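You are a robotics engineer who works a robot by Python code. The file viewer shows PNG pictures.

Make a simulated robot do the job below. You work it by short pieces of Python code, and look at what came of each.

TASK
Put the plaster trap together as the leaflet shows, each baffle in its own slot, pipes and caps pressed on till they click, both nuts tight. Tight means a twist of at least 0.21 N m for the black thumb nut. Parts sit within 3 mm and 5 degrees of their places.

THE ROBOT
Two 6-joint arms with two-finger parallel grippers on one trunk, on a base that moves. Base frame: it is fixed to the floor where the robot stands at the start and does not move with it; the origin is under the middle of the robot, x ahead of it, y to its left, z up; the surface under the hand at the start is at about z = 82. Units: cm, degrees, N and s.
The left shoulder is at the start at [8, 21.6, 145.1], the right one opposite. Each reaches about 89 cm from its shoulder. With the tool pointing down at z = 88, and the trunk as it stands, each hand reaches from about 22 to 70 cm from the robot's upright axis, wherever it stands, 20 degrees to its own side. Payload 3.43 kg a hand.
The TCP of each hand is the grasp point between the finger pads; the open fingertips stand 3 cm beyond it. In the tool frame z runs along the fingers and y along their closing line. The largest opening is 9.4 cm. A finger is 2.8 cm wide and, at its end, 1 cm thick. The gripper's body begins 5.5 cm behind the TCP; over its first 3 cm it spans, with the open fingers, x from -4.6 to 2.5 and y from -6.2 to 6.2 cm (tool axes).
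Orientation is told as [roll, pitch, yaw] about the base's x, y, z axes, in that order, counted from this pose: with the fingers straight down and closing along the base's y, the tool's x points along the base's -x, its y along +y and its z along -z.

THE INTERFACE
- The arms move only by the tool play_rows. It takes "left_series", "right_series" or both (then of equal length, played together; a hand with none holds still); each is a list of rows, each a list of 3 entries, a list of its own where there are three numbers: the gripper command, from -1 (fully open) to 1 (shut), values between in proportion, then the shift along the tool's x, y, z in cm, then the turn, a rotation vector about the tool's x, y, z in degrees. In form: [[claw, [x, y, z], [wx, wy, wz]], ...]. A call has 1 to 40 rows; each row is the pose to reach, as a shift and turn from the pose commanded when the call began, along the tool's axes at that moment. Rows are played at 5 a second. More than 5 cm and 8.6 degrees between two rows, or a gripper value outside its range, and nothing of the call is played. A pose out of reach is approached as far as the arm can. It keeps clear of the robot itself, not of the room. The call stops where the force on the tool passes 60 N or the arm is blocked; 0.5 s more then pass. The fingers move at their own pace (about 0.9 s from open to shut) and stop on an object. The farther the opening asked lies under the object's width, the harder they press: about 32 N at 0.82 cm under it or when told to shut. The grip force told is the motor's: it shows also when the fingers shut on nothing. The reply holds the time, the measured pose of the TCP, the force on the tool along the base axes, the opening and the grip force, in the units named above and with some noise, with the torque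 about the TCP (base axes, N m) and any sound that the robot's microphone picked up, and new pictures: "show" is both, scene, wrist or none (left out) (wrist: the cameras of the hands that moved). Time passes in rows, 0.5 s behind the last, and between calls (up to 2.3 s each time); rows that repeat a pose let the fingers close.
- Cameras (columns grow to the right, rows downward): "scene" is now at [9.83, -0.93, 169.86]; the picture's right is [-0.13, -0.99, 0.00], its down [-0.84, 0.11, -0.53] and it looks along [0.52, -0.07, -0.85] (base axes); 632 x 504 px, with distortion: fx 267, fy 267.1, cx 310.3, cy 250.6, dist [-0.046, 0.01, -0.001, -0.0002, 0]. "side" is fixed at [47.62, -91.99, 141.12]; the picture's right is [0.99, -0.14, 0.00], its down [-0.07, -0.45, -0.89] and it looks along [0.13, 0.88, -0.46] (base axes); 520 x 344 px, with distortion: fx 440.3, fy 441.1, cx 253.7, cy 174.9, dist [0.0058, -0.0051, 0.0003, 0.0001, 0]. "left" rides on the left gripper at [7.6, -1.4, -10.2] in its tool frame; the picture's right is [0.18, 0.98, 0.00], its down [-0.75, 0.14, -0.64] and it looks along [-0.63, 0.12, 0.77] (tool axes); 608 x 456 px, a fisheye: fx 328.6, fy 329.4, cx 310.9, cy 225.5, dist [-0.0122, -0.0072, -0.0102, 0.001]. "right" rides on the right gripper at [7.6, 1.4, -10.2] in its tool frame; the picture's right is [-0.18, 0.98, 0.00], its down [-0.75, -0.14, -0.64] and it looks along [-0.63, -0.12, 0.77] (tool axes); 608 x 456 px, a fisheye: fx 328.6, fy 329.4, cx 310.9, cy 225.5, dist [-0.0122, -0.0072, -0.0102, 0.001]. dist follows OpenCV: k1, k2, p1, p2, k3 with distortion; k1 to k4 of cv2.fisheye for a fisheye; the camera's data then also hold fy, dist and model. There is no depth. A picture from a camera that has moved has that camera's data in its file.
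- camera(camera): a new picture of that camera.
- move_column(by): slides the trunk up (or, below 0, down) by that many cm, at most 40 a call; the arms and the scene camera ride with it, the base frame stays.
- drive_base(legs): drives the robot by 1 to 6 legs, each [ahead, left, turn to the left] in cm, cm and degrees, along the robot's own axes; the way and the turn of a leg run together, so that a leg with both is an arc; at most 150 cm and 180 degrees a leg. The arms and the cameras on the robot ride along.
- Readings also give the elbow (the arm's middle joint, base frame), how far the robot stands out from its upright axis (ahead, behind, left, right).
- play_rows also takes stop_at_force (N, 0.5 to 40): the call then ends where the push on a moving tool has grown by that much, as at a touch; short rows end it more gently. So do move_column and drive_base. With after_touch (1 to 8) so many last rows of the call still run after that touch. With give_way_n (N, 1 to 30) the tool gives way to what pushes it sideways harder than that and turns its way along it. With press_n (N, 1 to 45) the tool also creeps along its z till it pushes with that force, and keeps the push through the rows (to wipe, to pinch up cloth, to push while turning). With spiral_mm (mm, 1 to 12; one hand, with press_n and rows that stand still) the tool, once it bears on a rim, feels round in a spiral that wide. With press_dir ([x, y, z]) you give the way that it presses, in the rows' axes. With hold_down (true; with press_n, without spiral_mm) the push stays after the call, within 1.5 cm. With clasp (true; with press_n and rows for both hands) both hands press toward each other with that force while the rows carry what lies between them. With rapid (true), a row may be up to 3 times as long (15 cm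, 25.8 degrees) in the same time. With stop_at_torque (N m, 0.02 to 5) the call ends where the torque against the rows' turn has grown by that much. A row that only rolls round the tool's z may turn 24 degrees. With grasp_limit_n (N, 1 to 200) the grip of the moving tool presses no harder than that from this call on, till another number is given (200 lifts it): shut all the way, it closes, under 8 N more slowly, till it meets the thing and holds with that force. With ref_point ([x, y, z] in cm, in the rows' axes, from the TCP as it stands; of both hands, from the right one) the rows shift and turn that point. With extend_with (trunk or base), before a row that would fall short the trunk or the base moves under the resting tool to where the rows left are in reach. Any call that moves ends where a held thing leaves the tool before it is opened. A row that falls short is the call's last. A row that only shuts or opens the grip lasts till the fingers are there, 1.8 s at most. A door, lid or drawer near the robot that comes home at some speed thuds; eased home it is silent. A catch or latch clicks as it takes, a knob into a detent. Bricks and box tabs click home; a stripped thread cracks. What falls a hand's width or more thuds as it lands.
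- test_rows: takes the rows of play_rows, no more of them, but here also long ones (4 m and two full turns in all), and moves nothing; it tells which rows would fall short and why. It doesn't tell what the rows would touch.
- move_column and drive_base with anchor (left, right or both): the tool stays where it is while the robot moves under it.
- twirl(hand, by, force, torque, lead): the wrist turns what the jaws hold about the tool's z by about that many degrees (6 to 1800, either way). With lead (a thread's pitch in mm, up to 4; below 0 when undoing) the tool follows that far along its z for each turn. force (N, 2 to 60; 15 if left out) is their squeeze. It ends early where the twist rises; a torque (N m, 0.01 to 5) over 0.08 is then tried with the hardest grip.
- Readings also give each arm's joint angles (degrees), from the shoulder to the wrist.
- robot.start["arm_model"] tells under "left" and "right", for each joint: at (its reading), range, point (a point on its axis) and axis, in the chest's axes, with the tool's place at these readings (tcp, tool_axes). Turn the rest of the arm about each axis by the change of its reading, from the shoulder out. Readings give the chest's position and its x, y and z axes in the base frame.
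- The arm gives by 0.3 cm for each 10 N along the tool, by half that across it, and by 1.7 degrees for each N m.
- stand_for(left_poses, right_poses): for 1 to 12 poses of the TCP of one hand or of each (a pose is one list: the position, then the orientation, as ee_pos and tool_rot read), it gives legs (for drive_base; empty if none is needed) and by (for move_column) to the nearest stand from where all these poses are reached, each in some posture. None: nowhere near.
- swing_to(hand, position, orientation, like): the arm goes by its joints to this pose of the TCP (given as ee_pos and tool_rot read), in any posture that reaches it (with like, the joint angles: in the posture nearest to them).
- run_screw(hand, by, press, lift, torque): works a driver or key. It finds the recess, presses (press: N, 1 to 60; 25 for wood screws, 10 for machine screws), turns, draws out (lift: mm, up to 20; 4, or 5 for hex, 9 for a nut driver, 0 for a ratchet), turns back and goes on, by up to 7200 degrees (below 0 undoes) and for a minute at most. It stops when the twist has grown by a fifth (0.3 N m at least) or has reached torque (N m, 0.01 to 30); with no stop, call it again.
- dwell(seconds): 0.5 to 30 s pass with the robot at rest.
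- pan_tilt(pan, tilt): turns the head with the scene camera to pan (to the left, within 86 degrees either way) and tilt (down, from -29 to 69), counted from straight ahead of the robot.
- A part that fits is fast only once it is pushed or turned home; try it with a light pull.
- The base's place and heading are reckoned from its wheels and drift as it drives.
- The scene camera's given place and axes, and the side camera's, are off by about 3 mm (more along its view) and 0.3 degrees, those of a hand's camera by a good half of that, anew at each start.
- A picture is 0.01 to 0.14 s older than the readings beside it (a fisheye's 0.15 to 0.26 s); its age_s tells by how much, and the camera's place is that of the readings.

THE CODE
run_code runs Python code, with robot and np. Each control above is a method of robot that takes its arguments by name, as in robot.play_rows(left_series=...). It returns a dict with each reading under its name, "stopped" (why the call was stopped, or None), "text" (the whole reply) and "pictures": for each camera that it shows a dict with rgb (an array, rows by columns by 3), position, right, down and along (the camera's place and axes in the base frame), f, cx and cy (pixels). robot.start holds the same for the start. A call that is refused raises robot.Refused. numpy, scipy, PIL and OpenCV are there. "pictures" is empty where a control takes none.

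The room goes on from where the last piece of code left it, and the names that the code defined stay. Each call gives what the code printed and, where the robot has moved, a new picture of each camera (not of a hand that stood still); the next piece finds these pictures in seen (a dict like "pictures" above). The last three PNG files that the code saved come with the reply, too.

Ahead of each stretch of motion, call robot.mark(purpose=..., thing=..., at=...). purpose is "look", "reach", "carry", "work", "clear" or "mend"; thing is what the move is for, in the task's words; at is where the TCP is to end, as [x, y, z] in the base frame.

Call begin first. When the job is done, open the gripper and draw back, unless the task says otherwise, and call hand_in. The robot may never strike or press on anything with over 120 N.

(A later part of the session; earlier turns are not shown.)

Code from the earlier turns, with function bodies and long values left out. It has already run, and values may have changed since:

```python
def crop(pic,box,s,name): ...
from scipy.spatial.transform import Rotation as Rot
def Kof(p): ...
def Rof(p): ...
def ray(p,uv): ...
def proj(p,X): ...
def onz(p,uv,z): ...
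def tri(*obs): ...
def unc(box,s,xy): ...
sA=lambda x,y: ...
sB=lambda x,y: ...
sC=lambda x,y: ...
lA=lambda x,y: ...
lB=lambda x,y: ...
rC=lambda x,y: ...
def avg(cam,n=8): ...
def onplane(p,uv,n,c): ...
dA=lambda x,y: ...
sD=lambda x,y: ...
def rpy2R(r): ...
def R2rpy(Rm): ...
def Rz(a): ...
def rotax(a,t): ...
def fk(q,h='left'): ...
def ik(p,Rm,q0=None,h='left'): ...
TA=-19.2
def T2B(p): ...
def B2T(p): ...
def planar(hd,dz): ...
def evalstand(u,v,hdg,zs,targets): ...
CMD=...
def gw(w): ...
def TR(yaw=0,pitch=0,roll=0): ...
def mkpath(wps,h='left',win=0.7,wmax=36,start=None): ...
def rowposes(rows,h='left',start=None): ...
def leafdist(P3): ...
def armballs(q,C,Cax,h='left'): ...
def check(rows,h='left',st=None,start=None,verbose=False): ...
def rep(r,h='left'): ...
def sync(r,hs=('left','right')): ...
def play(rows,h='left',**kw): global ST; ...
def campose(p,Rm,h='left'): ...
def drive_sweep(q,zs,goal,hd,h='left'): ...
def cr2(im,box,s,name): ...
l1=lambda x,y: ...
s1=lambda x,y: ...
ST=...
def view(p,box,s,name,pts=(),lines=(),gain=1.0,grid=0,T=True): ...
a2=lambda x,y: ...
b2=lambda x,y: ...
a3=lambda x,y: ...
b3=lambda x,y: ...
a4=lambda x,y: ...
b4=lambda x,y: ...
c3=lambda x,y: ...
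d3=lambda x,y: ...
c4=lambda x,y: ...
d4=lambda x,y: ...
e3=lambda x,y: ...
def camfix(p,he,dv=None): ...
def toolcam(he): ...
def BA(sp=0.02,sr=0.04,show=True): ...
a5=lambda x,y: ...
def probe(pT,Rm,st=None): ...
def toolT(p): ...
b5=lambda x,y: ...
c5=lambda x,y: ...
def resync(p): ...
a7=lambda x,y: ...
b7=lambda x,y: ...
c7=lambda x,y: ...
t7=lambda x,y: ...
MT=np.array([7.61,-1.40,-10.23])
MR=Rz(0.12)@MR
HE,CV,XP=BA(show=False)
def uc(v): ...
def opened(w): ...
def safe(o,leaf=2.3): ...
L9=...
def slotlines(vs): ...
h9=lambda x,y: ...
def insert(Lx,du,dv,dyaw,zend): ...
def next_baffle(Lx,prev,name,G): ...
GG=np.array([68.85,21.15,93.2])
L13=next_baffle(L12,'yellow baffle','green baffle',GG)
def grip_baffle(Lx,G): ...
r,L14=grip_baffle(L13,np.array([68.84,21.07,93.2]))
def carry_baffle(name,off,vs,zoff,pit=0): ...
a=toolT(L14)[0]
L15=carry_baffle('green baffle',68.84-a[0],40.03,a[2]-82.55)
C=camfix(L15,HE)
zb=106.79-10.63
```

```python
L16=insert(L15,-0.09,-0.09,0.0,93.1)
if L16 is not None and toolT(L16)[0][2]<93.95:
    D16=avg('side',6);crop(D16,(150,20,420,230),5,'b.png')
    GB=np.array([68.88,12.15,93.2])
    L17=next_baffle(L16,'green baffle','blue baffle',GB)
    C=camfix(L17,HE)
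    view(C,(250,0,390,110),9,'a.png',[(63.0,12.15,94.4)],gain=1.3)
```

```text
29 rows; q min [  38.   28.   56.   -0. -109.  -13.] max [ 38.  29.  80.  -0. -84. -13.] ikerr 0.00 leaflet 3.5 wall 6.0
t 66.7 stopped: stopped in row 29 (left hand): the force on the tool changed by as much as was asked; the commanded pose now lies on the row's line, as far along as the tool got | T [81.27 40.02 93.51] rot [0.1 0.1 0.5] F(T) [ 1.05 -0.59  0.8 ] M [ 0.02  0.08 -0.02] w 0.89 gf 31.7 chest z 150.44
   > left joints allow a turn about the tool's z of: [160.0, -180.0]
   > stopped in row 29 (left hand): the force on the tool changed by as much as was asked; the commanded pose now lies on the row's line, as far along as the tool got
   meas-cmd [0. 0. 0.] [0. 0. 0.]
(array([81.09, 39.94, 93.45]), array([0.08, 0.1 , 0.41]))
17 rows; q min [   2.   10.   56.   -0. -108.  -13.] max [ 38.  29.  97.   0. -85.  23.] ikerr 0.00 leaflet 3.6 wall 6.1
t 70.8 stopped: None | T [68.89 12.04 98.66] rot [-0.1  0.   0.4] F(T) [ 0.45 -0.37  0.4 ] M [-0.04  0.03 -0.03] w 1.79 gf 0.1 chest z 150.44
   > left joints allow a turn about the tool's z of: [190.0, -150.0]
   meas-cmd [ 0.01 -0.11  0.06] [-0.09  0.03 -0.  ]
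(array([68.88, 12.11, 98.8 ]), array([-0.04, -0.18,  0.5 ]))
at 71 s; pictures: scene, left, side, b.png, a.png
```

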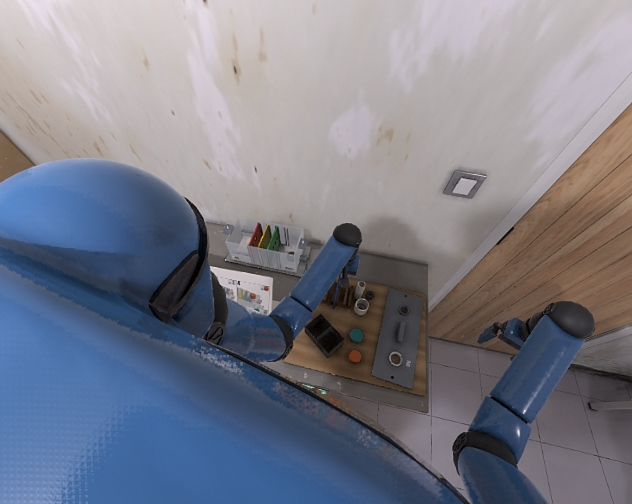

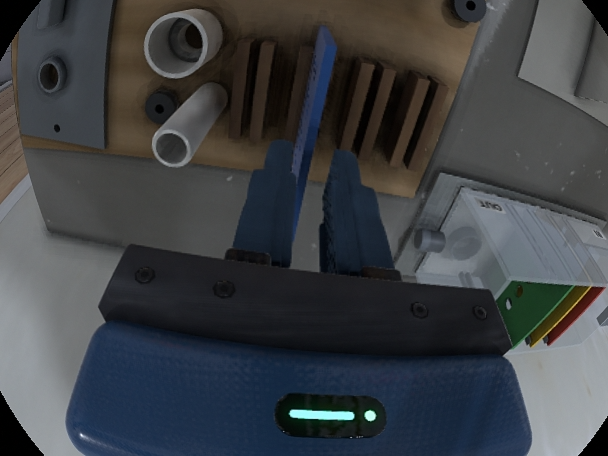

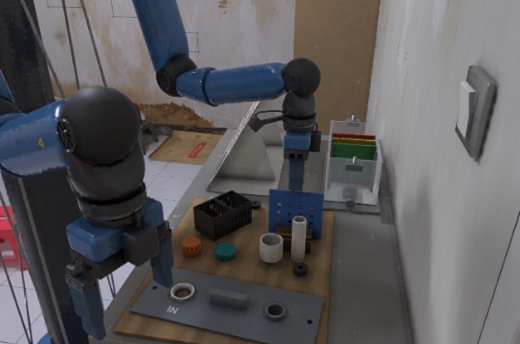

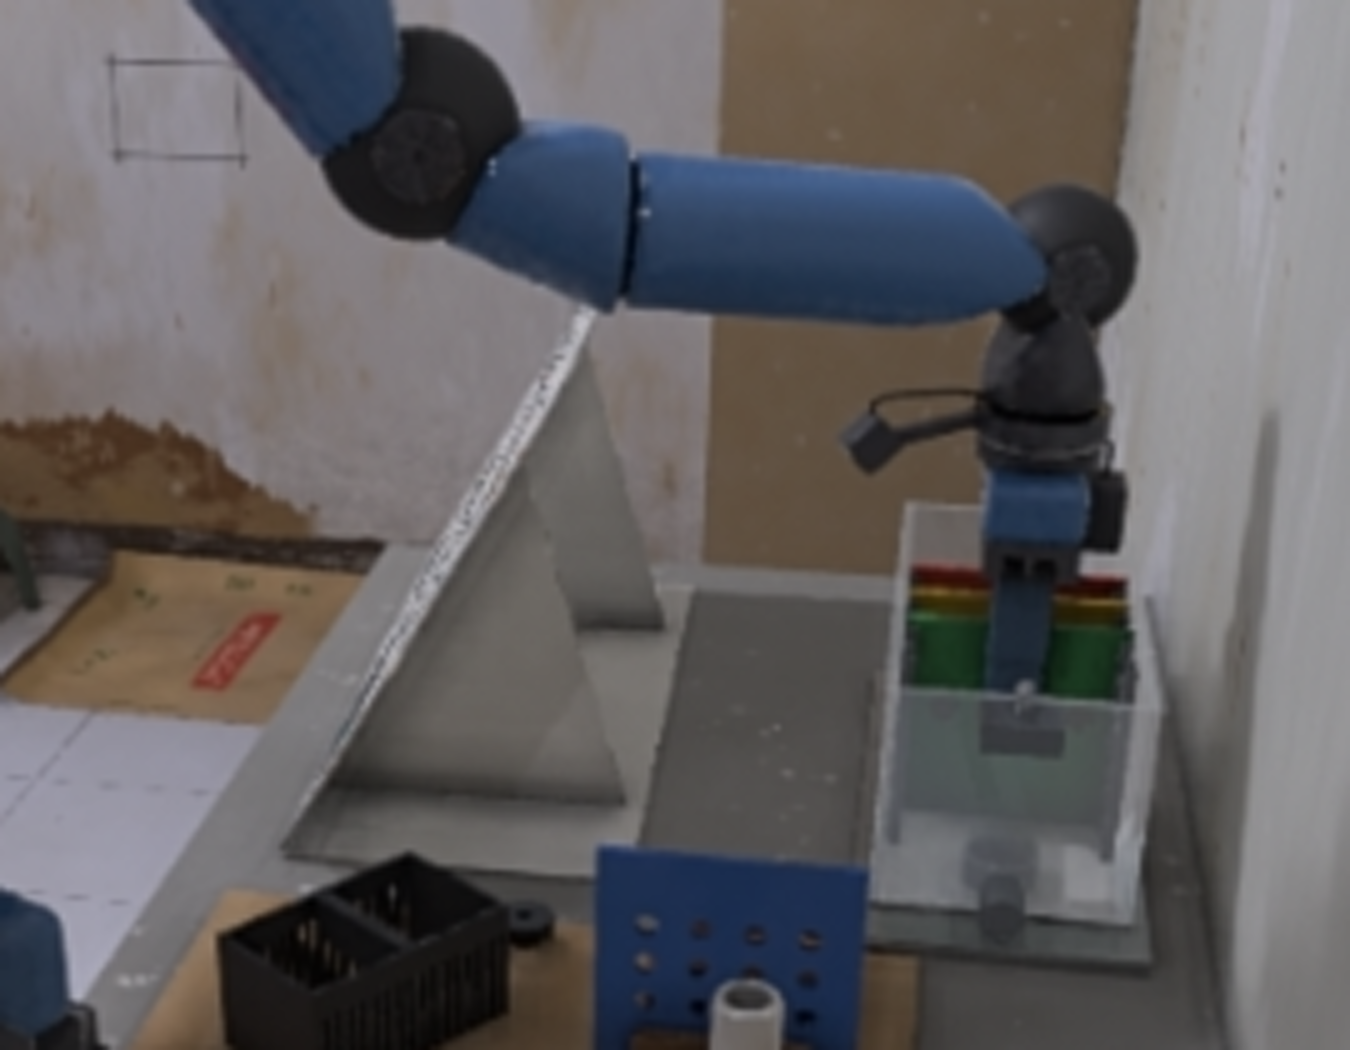

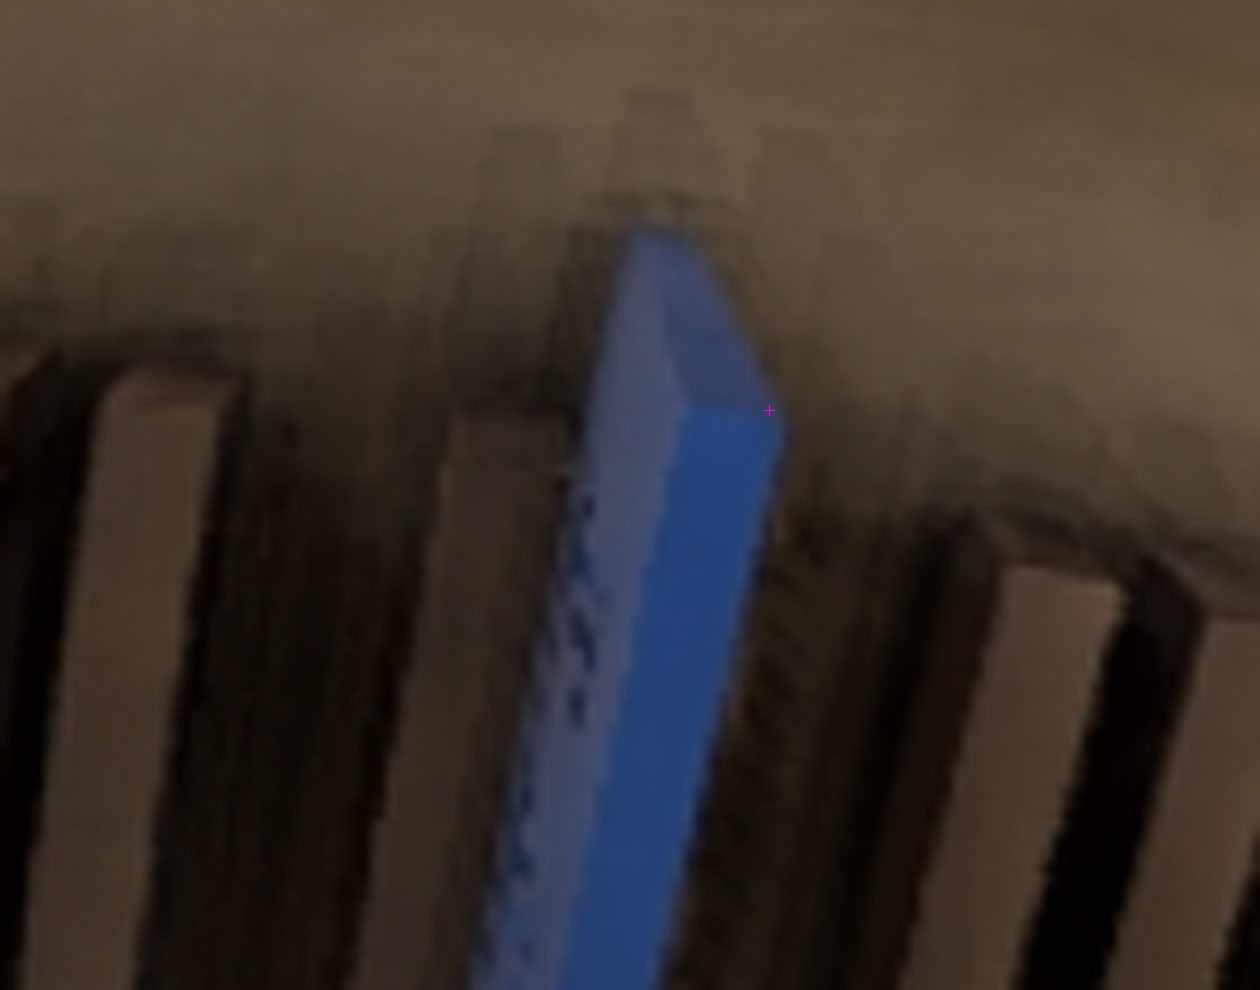

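```python
print(B2T(onz(C,h9(735,411),94.4)))
r,L18=grip_baffle(L17,np.array([68.88,12.03,93.2]))
if not r['stopped'] and .7<r['left_gripper_width']<1:
    a=toolT(L18)[0];zoffB=a[2]-82.55
    L19=carry_baffle('blue baffle',68.93-a[0],36.33,zoffB)
    C=camfix(L19,HE)
    view(C,(250,0,390,110),9,'a.png',lines=slotlines(36.35),gain=1.2)
    view(C,(160,10,320,170),8,'b.png',[XP['sock'],XP['sR']],gain=1.3)
```

```text
[63.04 11.99 94.4 ]
t 74.3 stopped: None | T [68.83 12.03 92.98] rot [-0.1  0.   0.4] F(T) [-0.39  0.82  0.5 ] M [-0.01  0.03 -0.04] w 0.86 gf 32.1 chest z 150.44
   > left joints allow a turn about the tool's z of: [190.0, -150.0]
   meas-cmd [-0.04 -0.04 -0.01] [-0.09  0.03  0.  ]
(array([68.91, 11.91, 93.04]), array([-0.13, -0.01,  0.41]))
19 rows; q min [   2.    9.   82.   -1. -113.   -9.] max [ 34.  28.  94.   0. -94.  23.] ikerr 0.00 leaflet 7.3 wall 6.0
t 78.4 stopped: None | T [ 81.24  36.35 106.87] rot [-0.2 -0.3  0.3] F(T) [ 0.03  0.22 -0.8 ] M [-0.01 -0.03 -0.01] w 0.86 gf 31.8 chest z 150.44
   > left joints allow a turn about the tool's z of: [160.0, -180.0]
   meas-cmd [0.08 0.02 0.08] [-0.29 -0.22 -0.1 ]
(array([ 81.2 ,  36.47, 106.84]), array([-0.12, -0.4 ,  0.33]))
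at 78 s; pictures: scene, left, side, a.png, b.png
```

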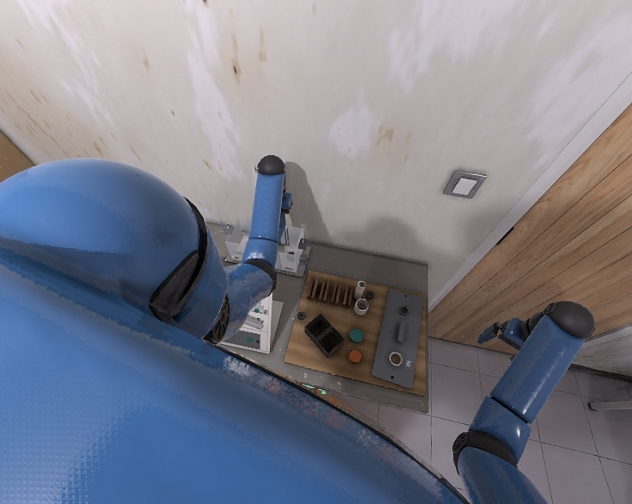

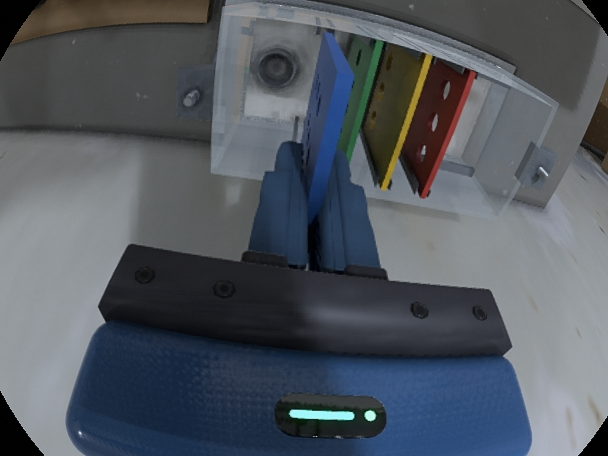

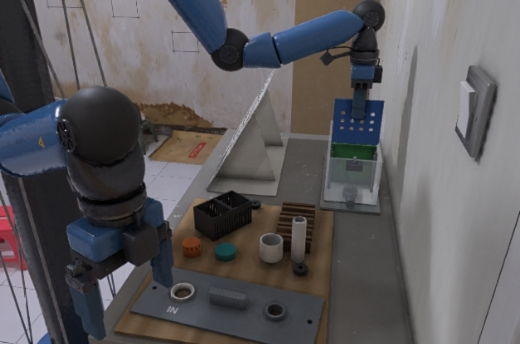

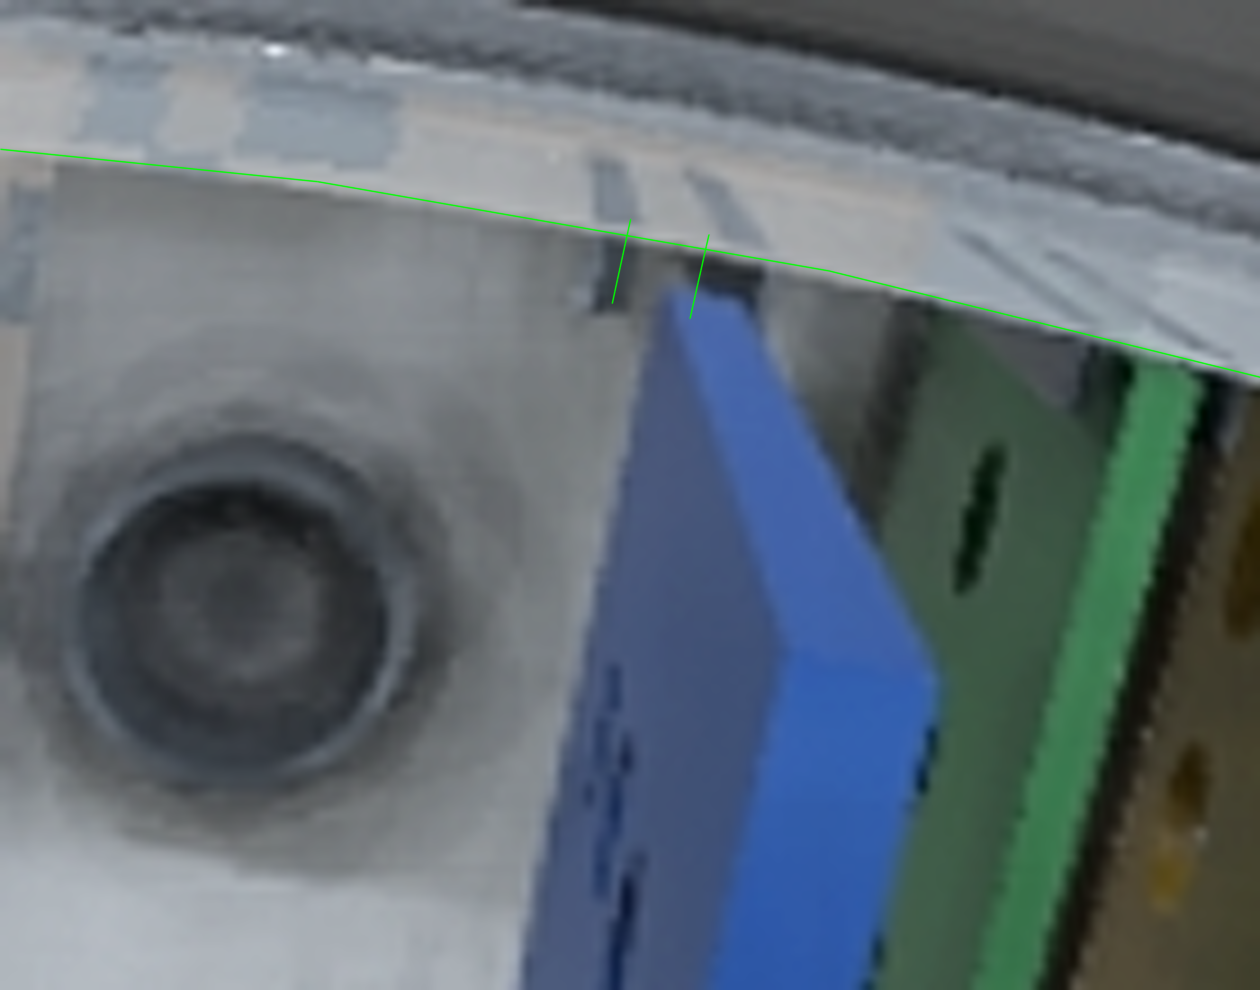

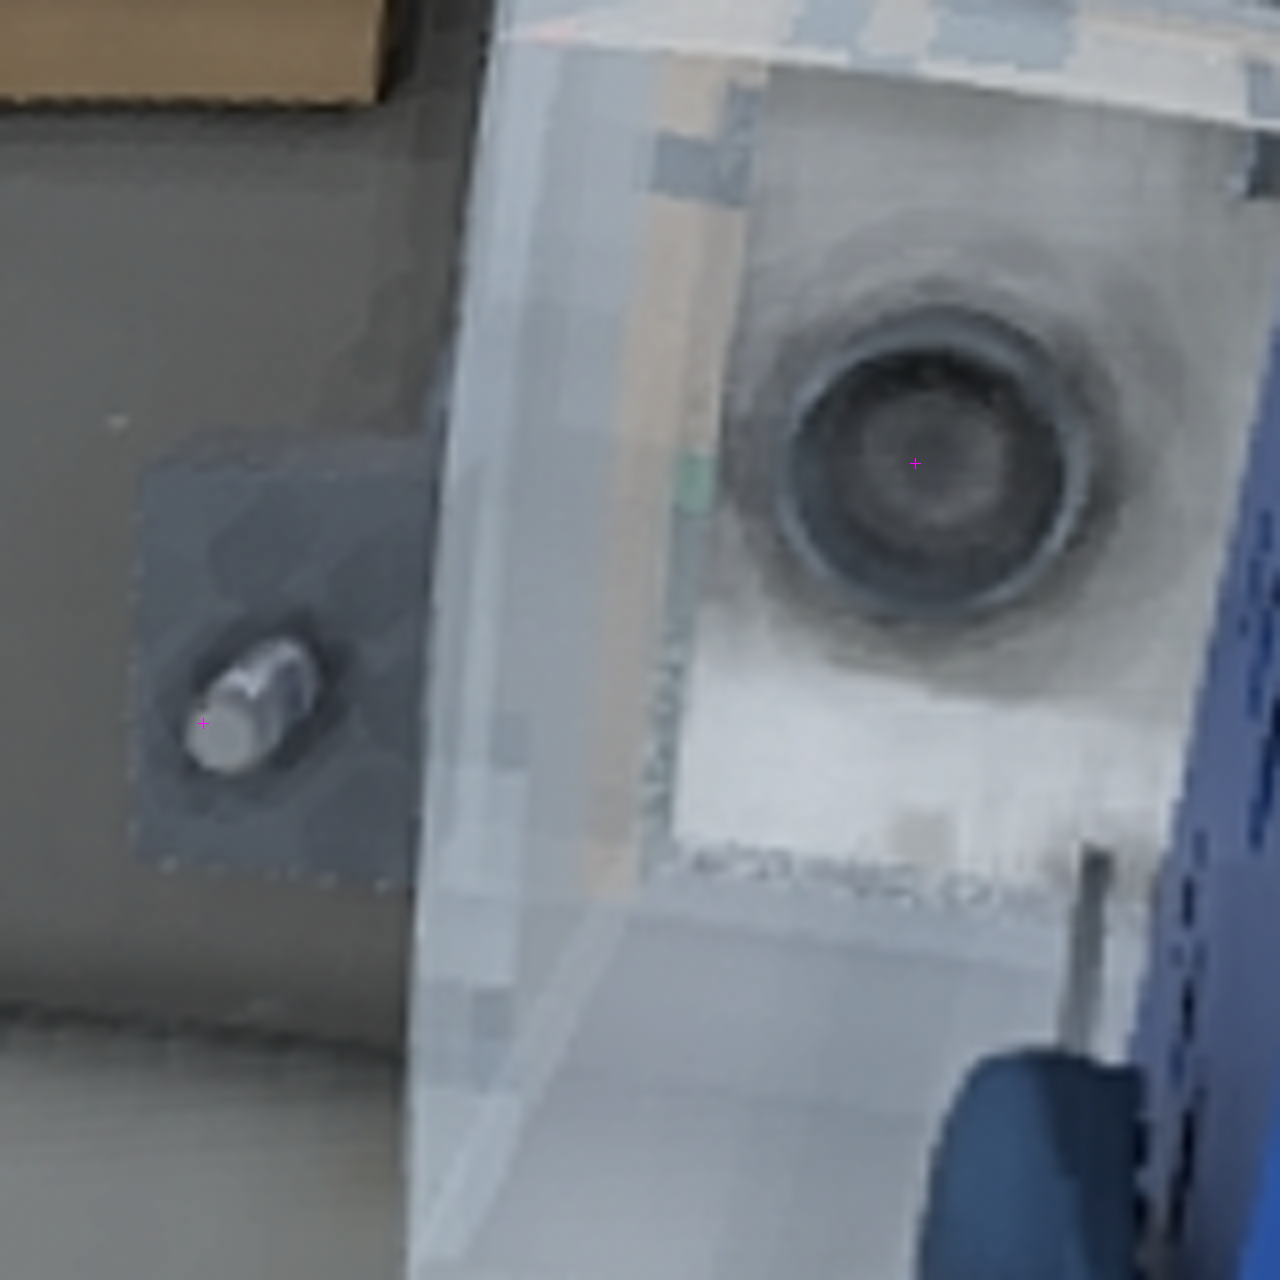

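```python
zb=106.84-zoffB
pb=(B2T(onz(C,h9(668,288),zb))+B2T(onz(C,h9(740,303),zb)))/2;pt_=(B2T(onz(C,h9(785,650),zb+11.85))+B2T(onz(C,h9(941,680),zb+11.85)))/2
sl=(B2T(onz(C,h9(566,311),94.3))+B2T(onz(C,h9(753,325),94.3)))/2;wl=B2T(onz(C,h9(690,250),95.05))
print(pb,pt_,sl,wl)
du=wl[0]+.14-pt_[0];dv=sl[1]-(.7*pb[1]+.3*pt_[1]);print(du,dv)
if abs(du)<.3 and abs(dv)<.3:
    CMD['left'][1]=Rz(TA)@rotax((0,1,0),np.radians(.2))@Rz(-TA)@CMD['left'][1] if False else CMD['left'][1]
    L20=insert(L19,du,dv,0.1,92.9)
```

```text
[75.43 36.5  96.35] [ 75.28  36.41 108.2 ] [75.88 36.36 94.3 ] [75.24 36.42 95.05]
0.10503923055736664 -0.11609082782624824
30 rows; q min [  34.   26.   57.   -0. -109.   -9.] max [ 34.  28.  82.  -0. -84.  -9.] ikerr 0.00 leaflet 3.1 wall 5.9
t 85.0 stopped: stopped in row 30 (left hand): the force on the tool changed by as much as was asked; the commanded pose now lies on the row's line, as far along as the tool got | T [81.14 36.14 93.35] rot [-0.2 -0.2  0.4] F(T) [1.19 0.52 0.3 ] M [-0.03  0.03  0.02] w 0.86 gf 31.5 chest z 150.44
   > left joints allow a turn about the tool's z of: [160.0, -180.0]
   > stopped in row 30 (left hand): the force on the tool changed by as much as was asked; the commanded pose now lies on the row's line, as far along as the tool got
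   meas-cmd [0. 0. 0.] [0. 0. 0.]
(array([81.29, 36.4 , 93.44]), array([-0.07, -0.09,  0.29]))
at 85 s; pictures: scene, left, side
```

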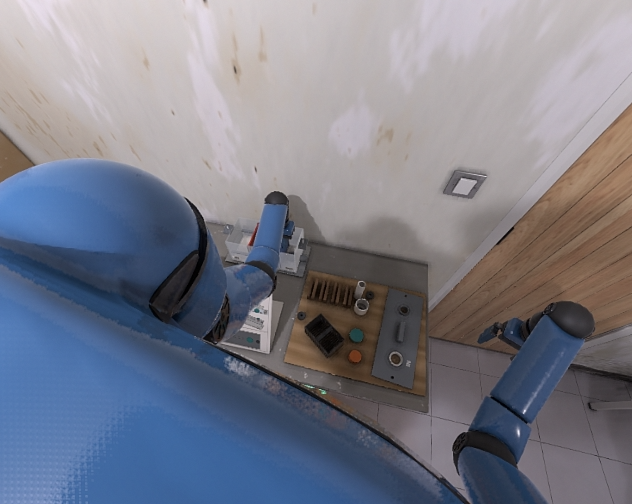

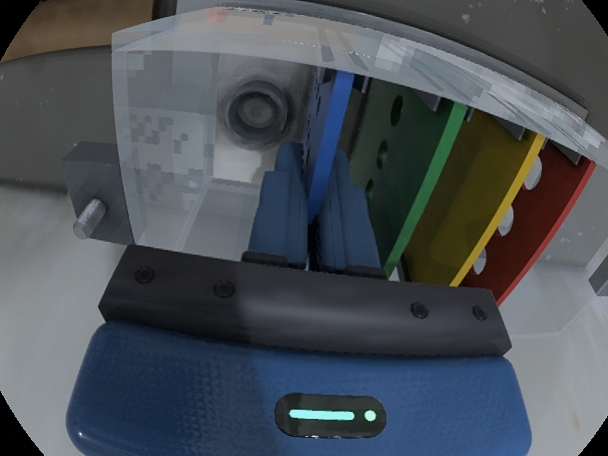

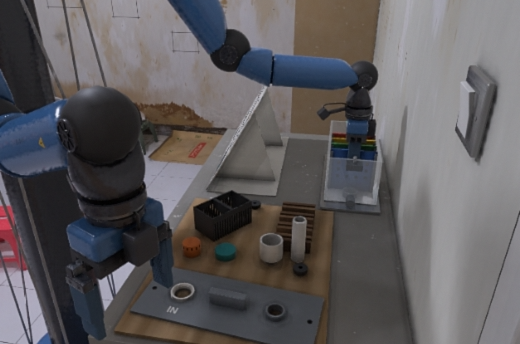

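```python
def resync2(p,r=None):
    r=r or ST;Rt=Rof(p)@MR.T;a=p['position']-Rt@MT;b=np.array(r['left_ee_pos']);Rb=rpy2R(r['left_tool_rot'])
    CMD['left'][0]=(a+b)/2;CMD['left'][1]=Rot.from_matrix([Rt,Rb]).mean().as_matrix()
resync2(L20);p=B2T(CMD['left'][0])
robot.mark(purpose='clear',thing='blue baffle',at=[float(x) for x in T2B((p[0],p[1],100.5))])
GP=np.array([70.48,4.18,92.0])
rows,s0=opened(1.8)
rows+=mkpath([(T2B((p[0],p[1],101)),None,None,12),(T2B((76,19,102.3)),TR(45),gw(3.2),20),(T2B(GP+[0.2,1.0,8]),TR(85),gw(4.2),20),(T2B(GP+[0,0,5.2]),TR(90.4),None,10)],start=s0,wmax=40)
o=check(rows)
if safe(o):
    robot.mark(purpose='reach',thing='standpipe',at=[float(x) for x in T2B(GP)])
    r=play(rows);L21=avg('left',12);print(toolT(L21))
    C=camfix(L21,HE)
    view(C,(180,0,480,260),4.4,'a.png',[XP['pipe']],gain=1.3)
    view(CV['7'] and camfix(L20,HE),(200,50,320,170),9,'b.png',[XP['sock']],gain=1.4)
```

```text
20 rows; q min [  -6.   17.   58.   -0. -106.   -9.] max [ 34.  27.  89.   0. -86. 121.] ikerr 0.00 leaflet 3.1 wall 6.0
t 89.5 stopped: None | T [70.48  4.04 97.15] rot [ 0.1 -0.1 90.6] F(T) [-1.17  0.33  0.4 ] M [ 0.03  0.   -0.02] w 4.18 gf 0.0 chest z 150.44
   > left joints allow a turn about the tool's z of: [290.0, -50.0]
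   meas-cmd [ 0.   -0.14 -0.05] [0.13 0.06 0.2 ]
(array([70.54,  4.04, 97.33]), array([ 0.14, -0.05, 90.4 ]))
at 89 s; pictures: scene, left, side, a.png, b.png
```

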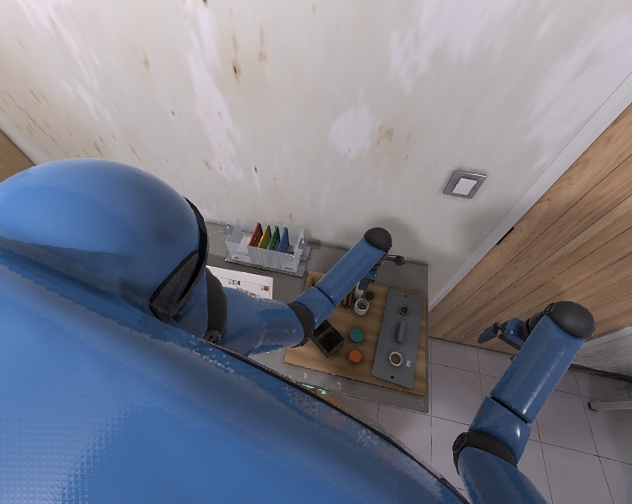

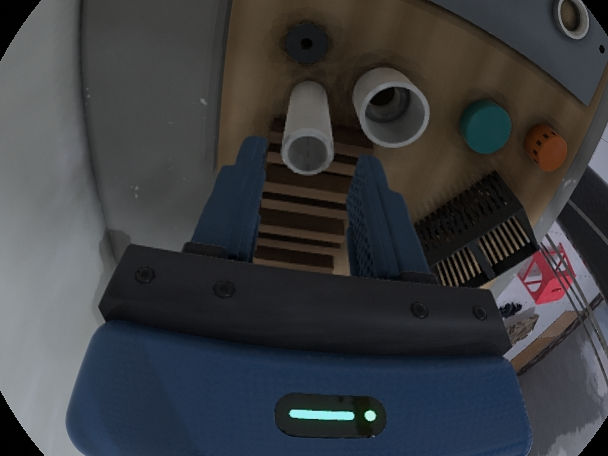

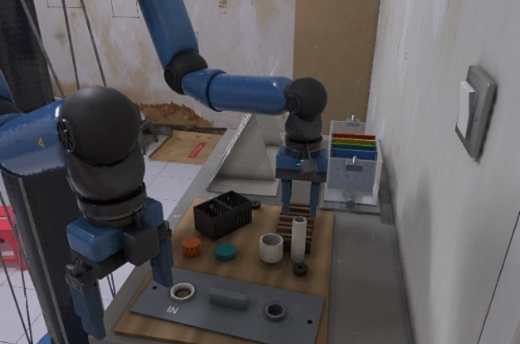

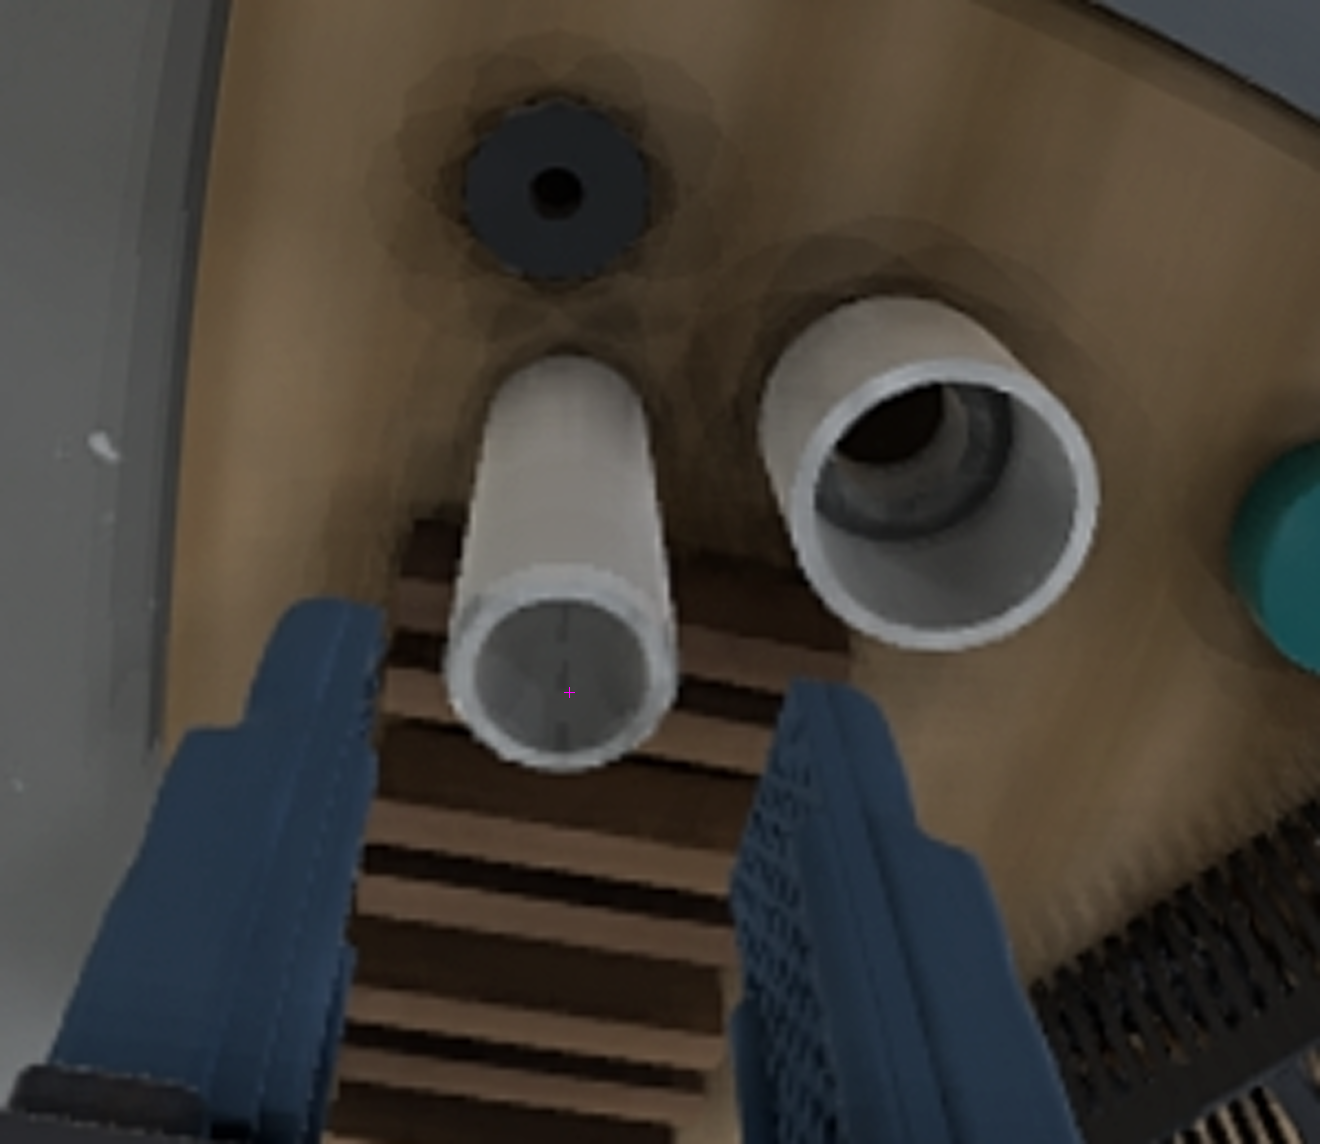

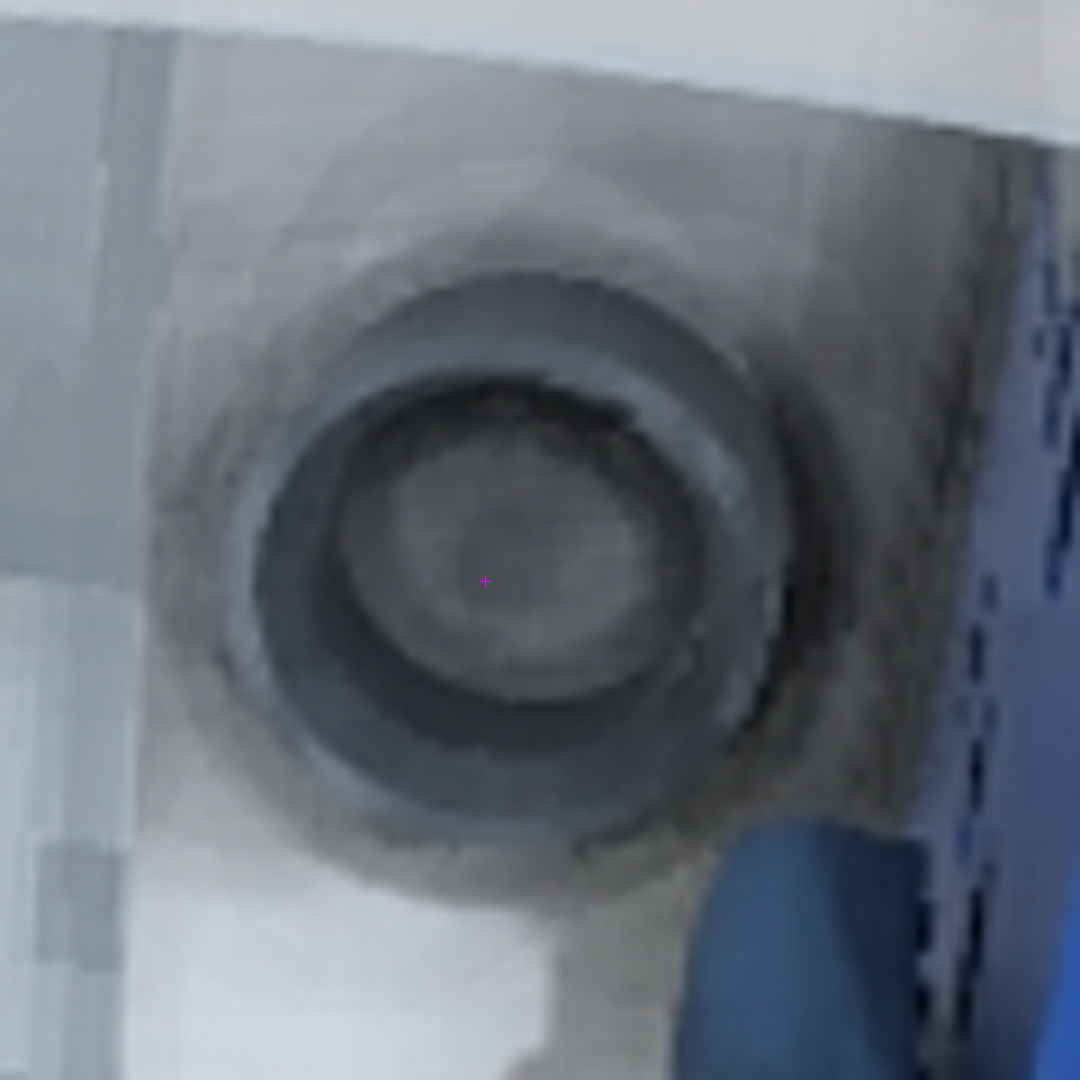

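```python
view(C,(400,0,608,300),4.4,'a.png',gain=1.5)
view(camfix(L9,HE),(20,0,190,180),6.5,'b.png',gain=1.4)
view(camfix(L9,HE),(400,0,600,110),6.5,'c.png',gain=1.6)
```

```text
at 89 s; pictures: a.png, b.png, c.png
```

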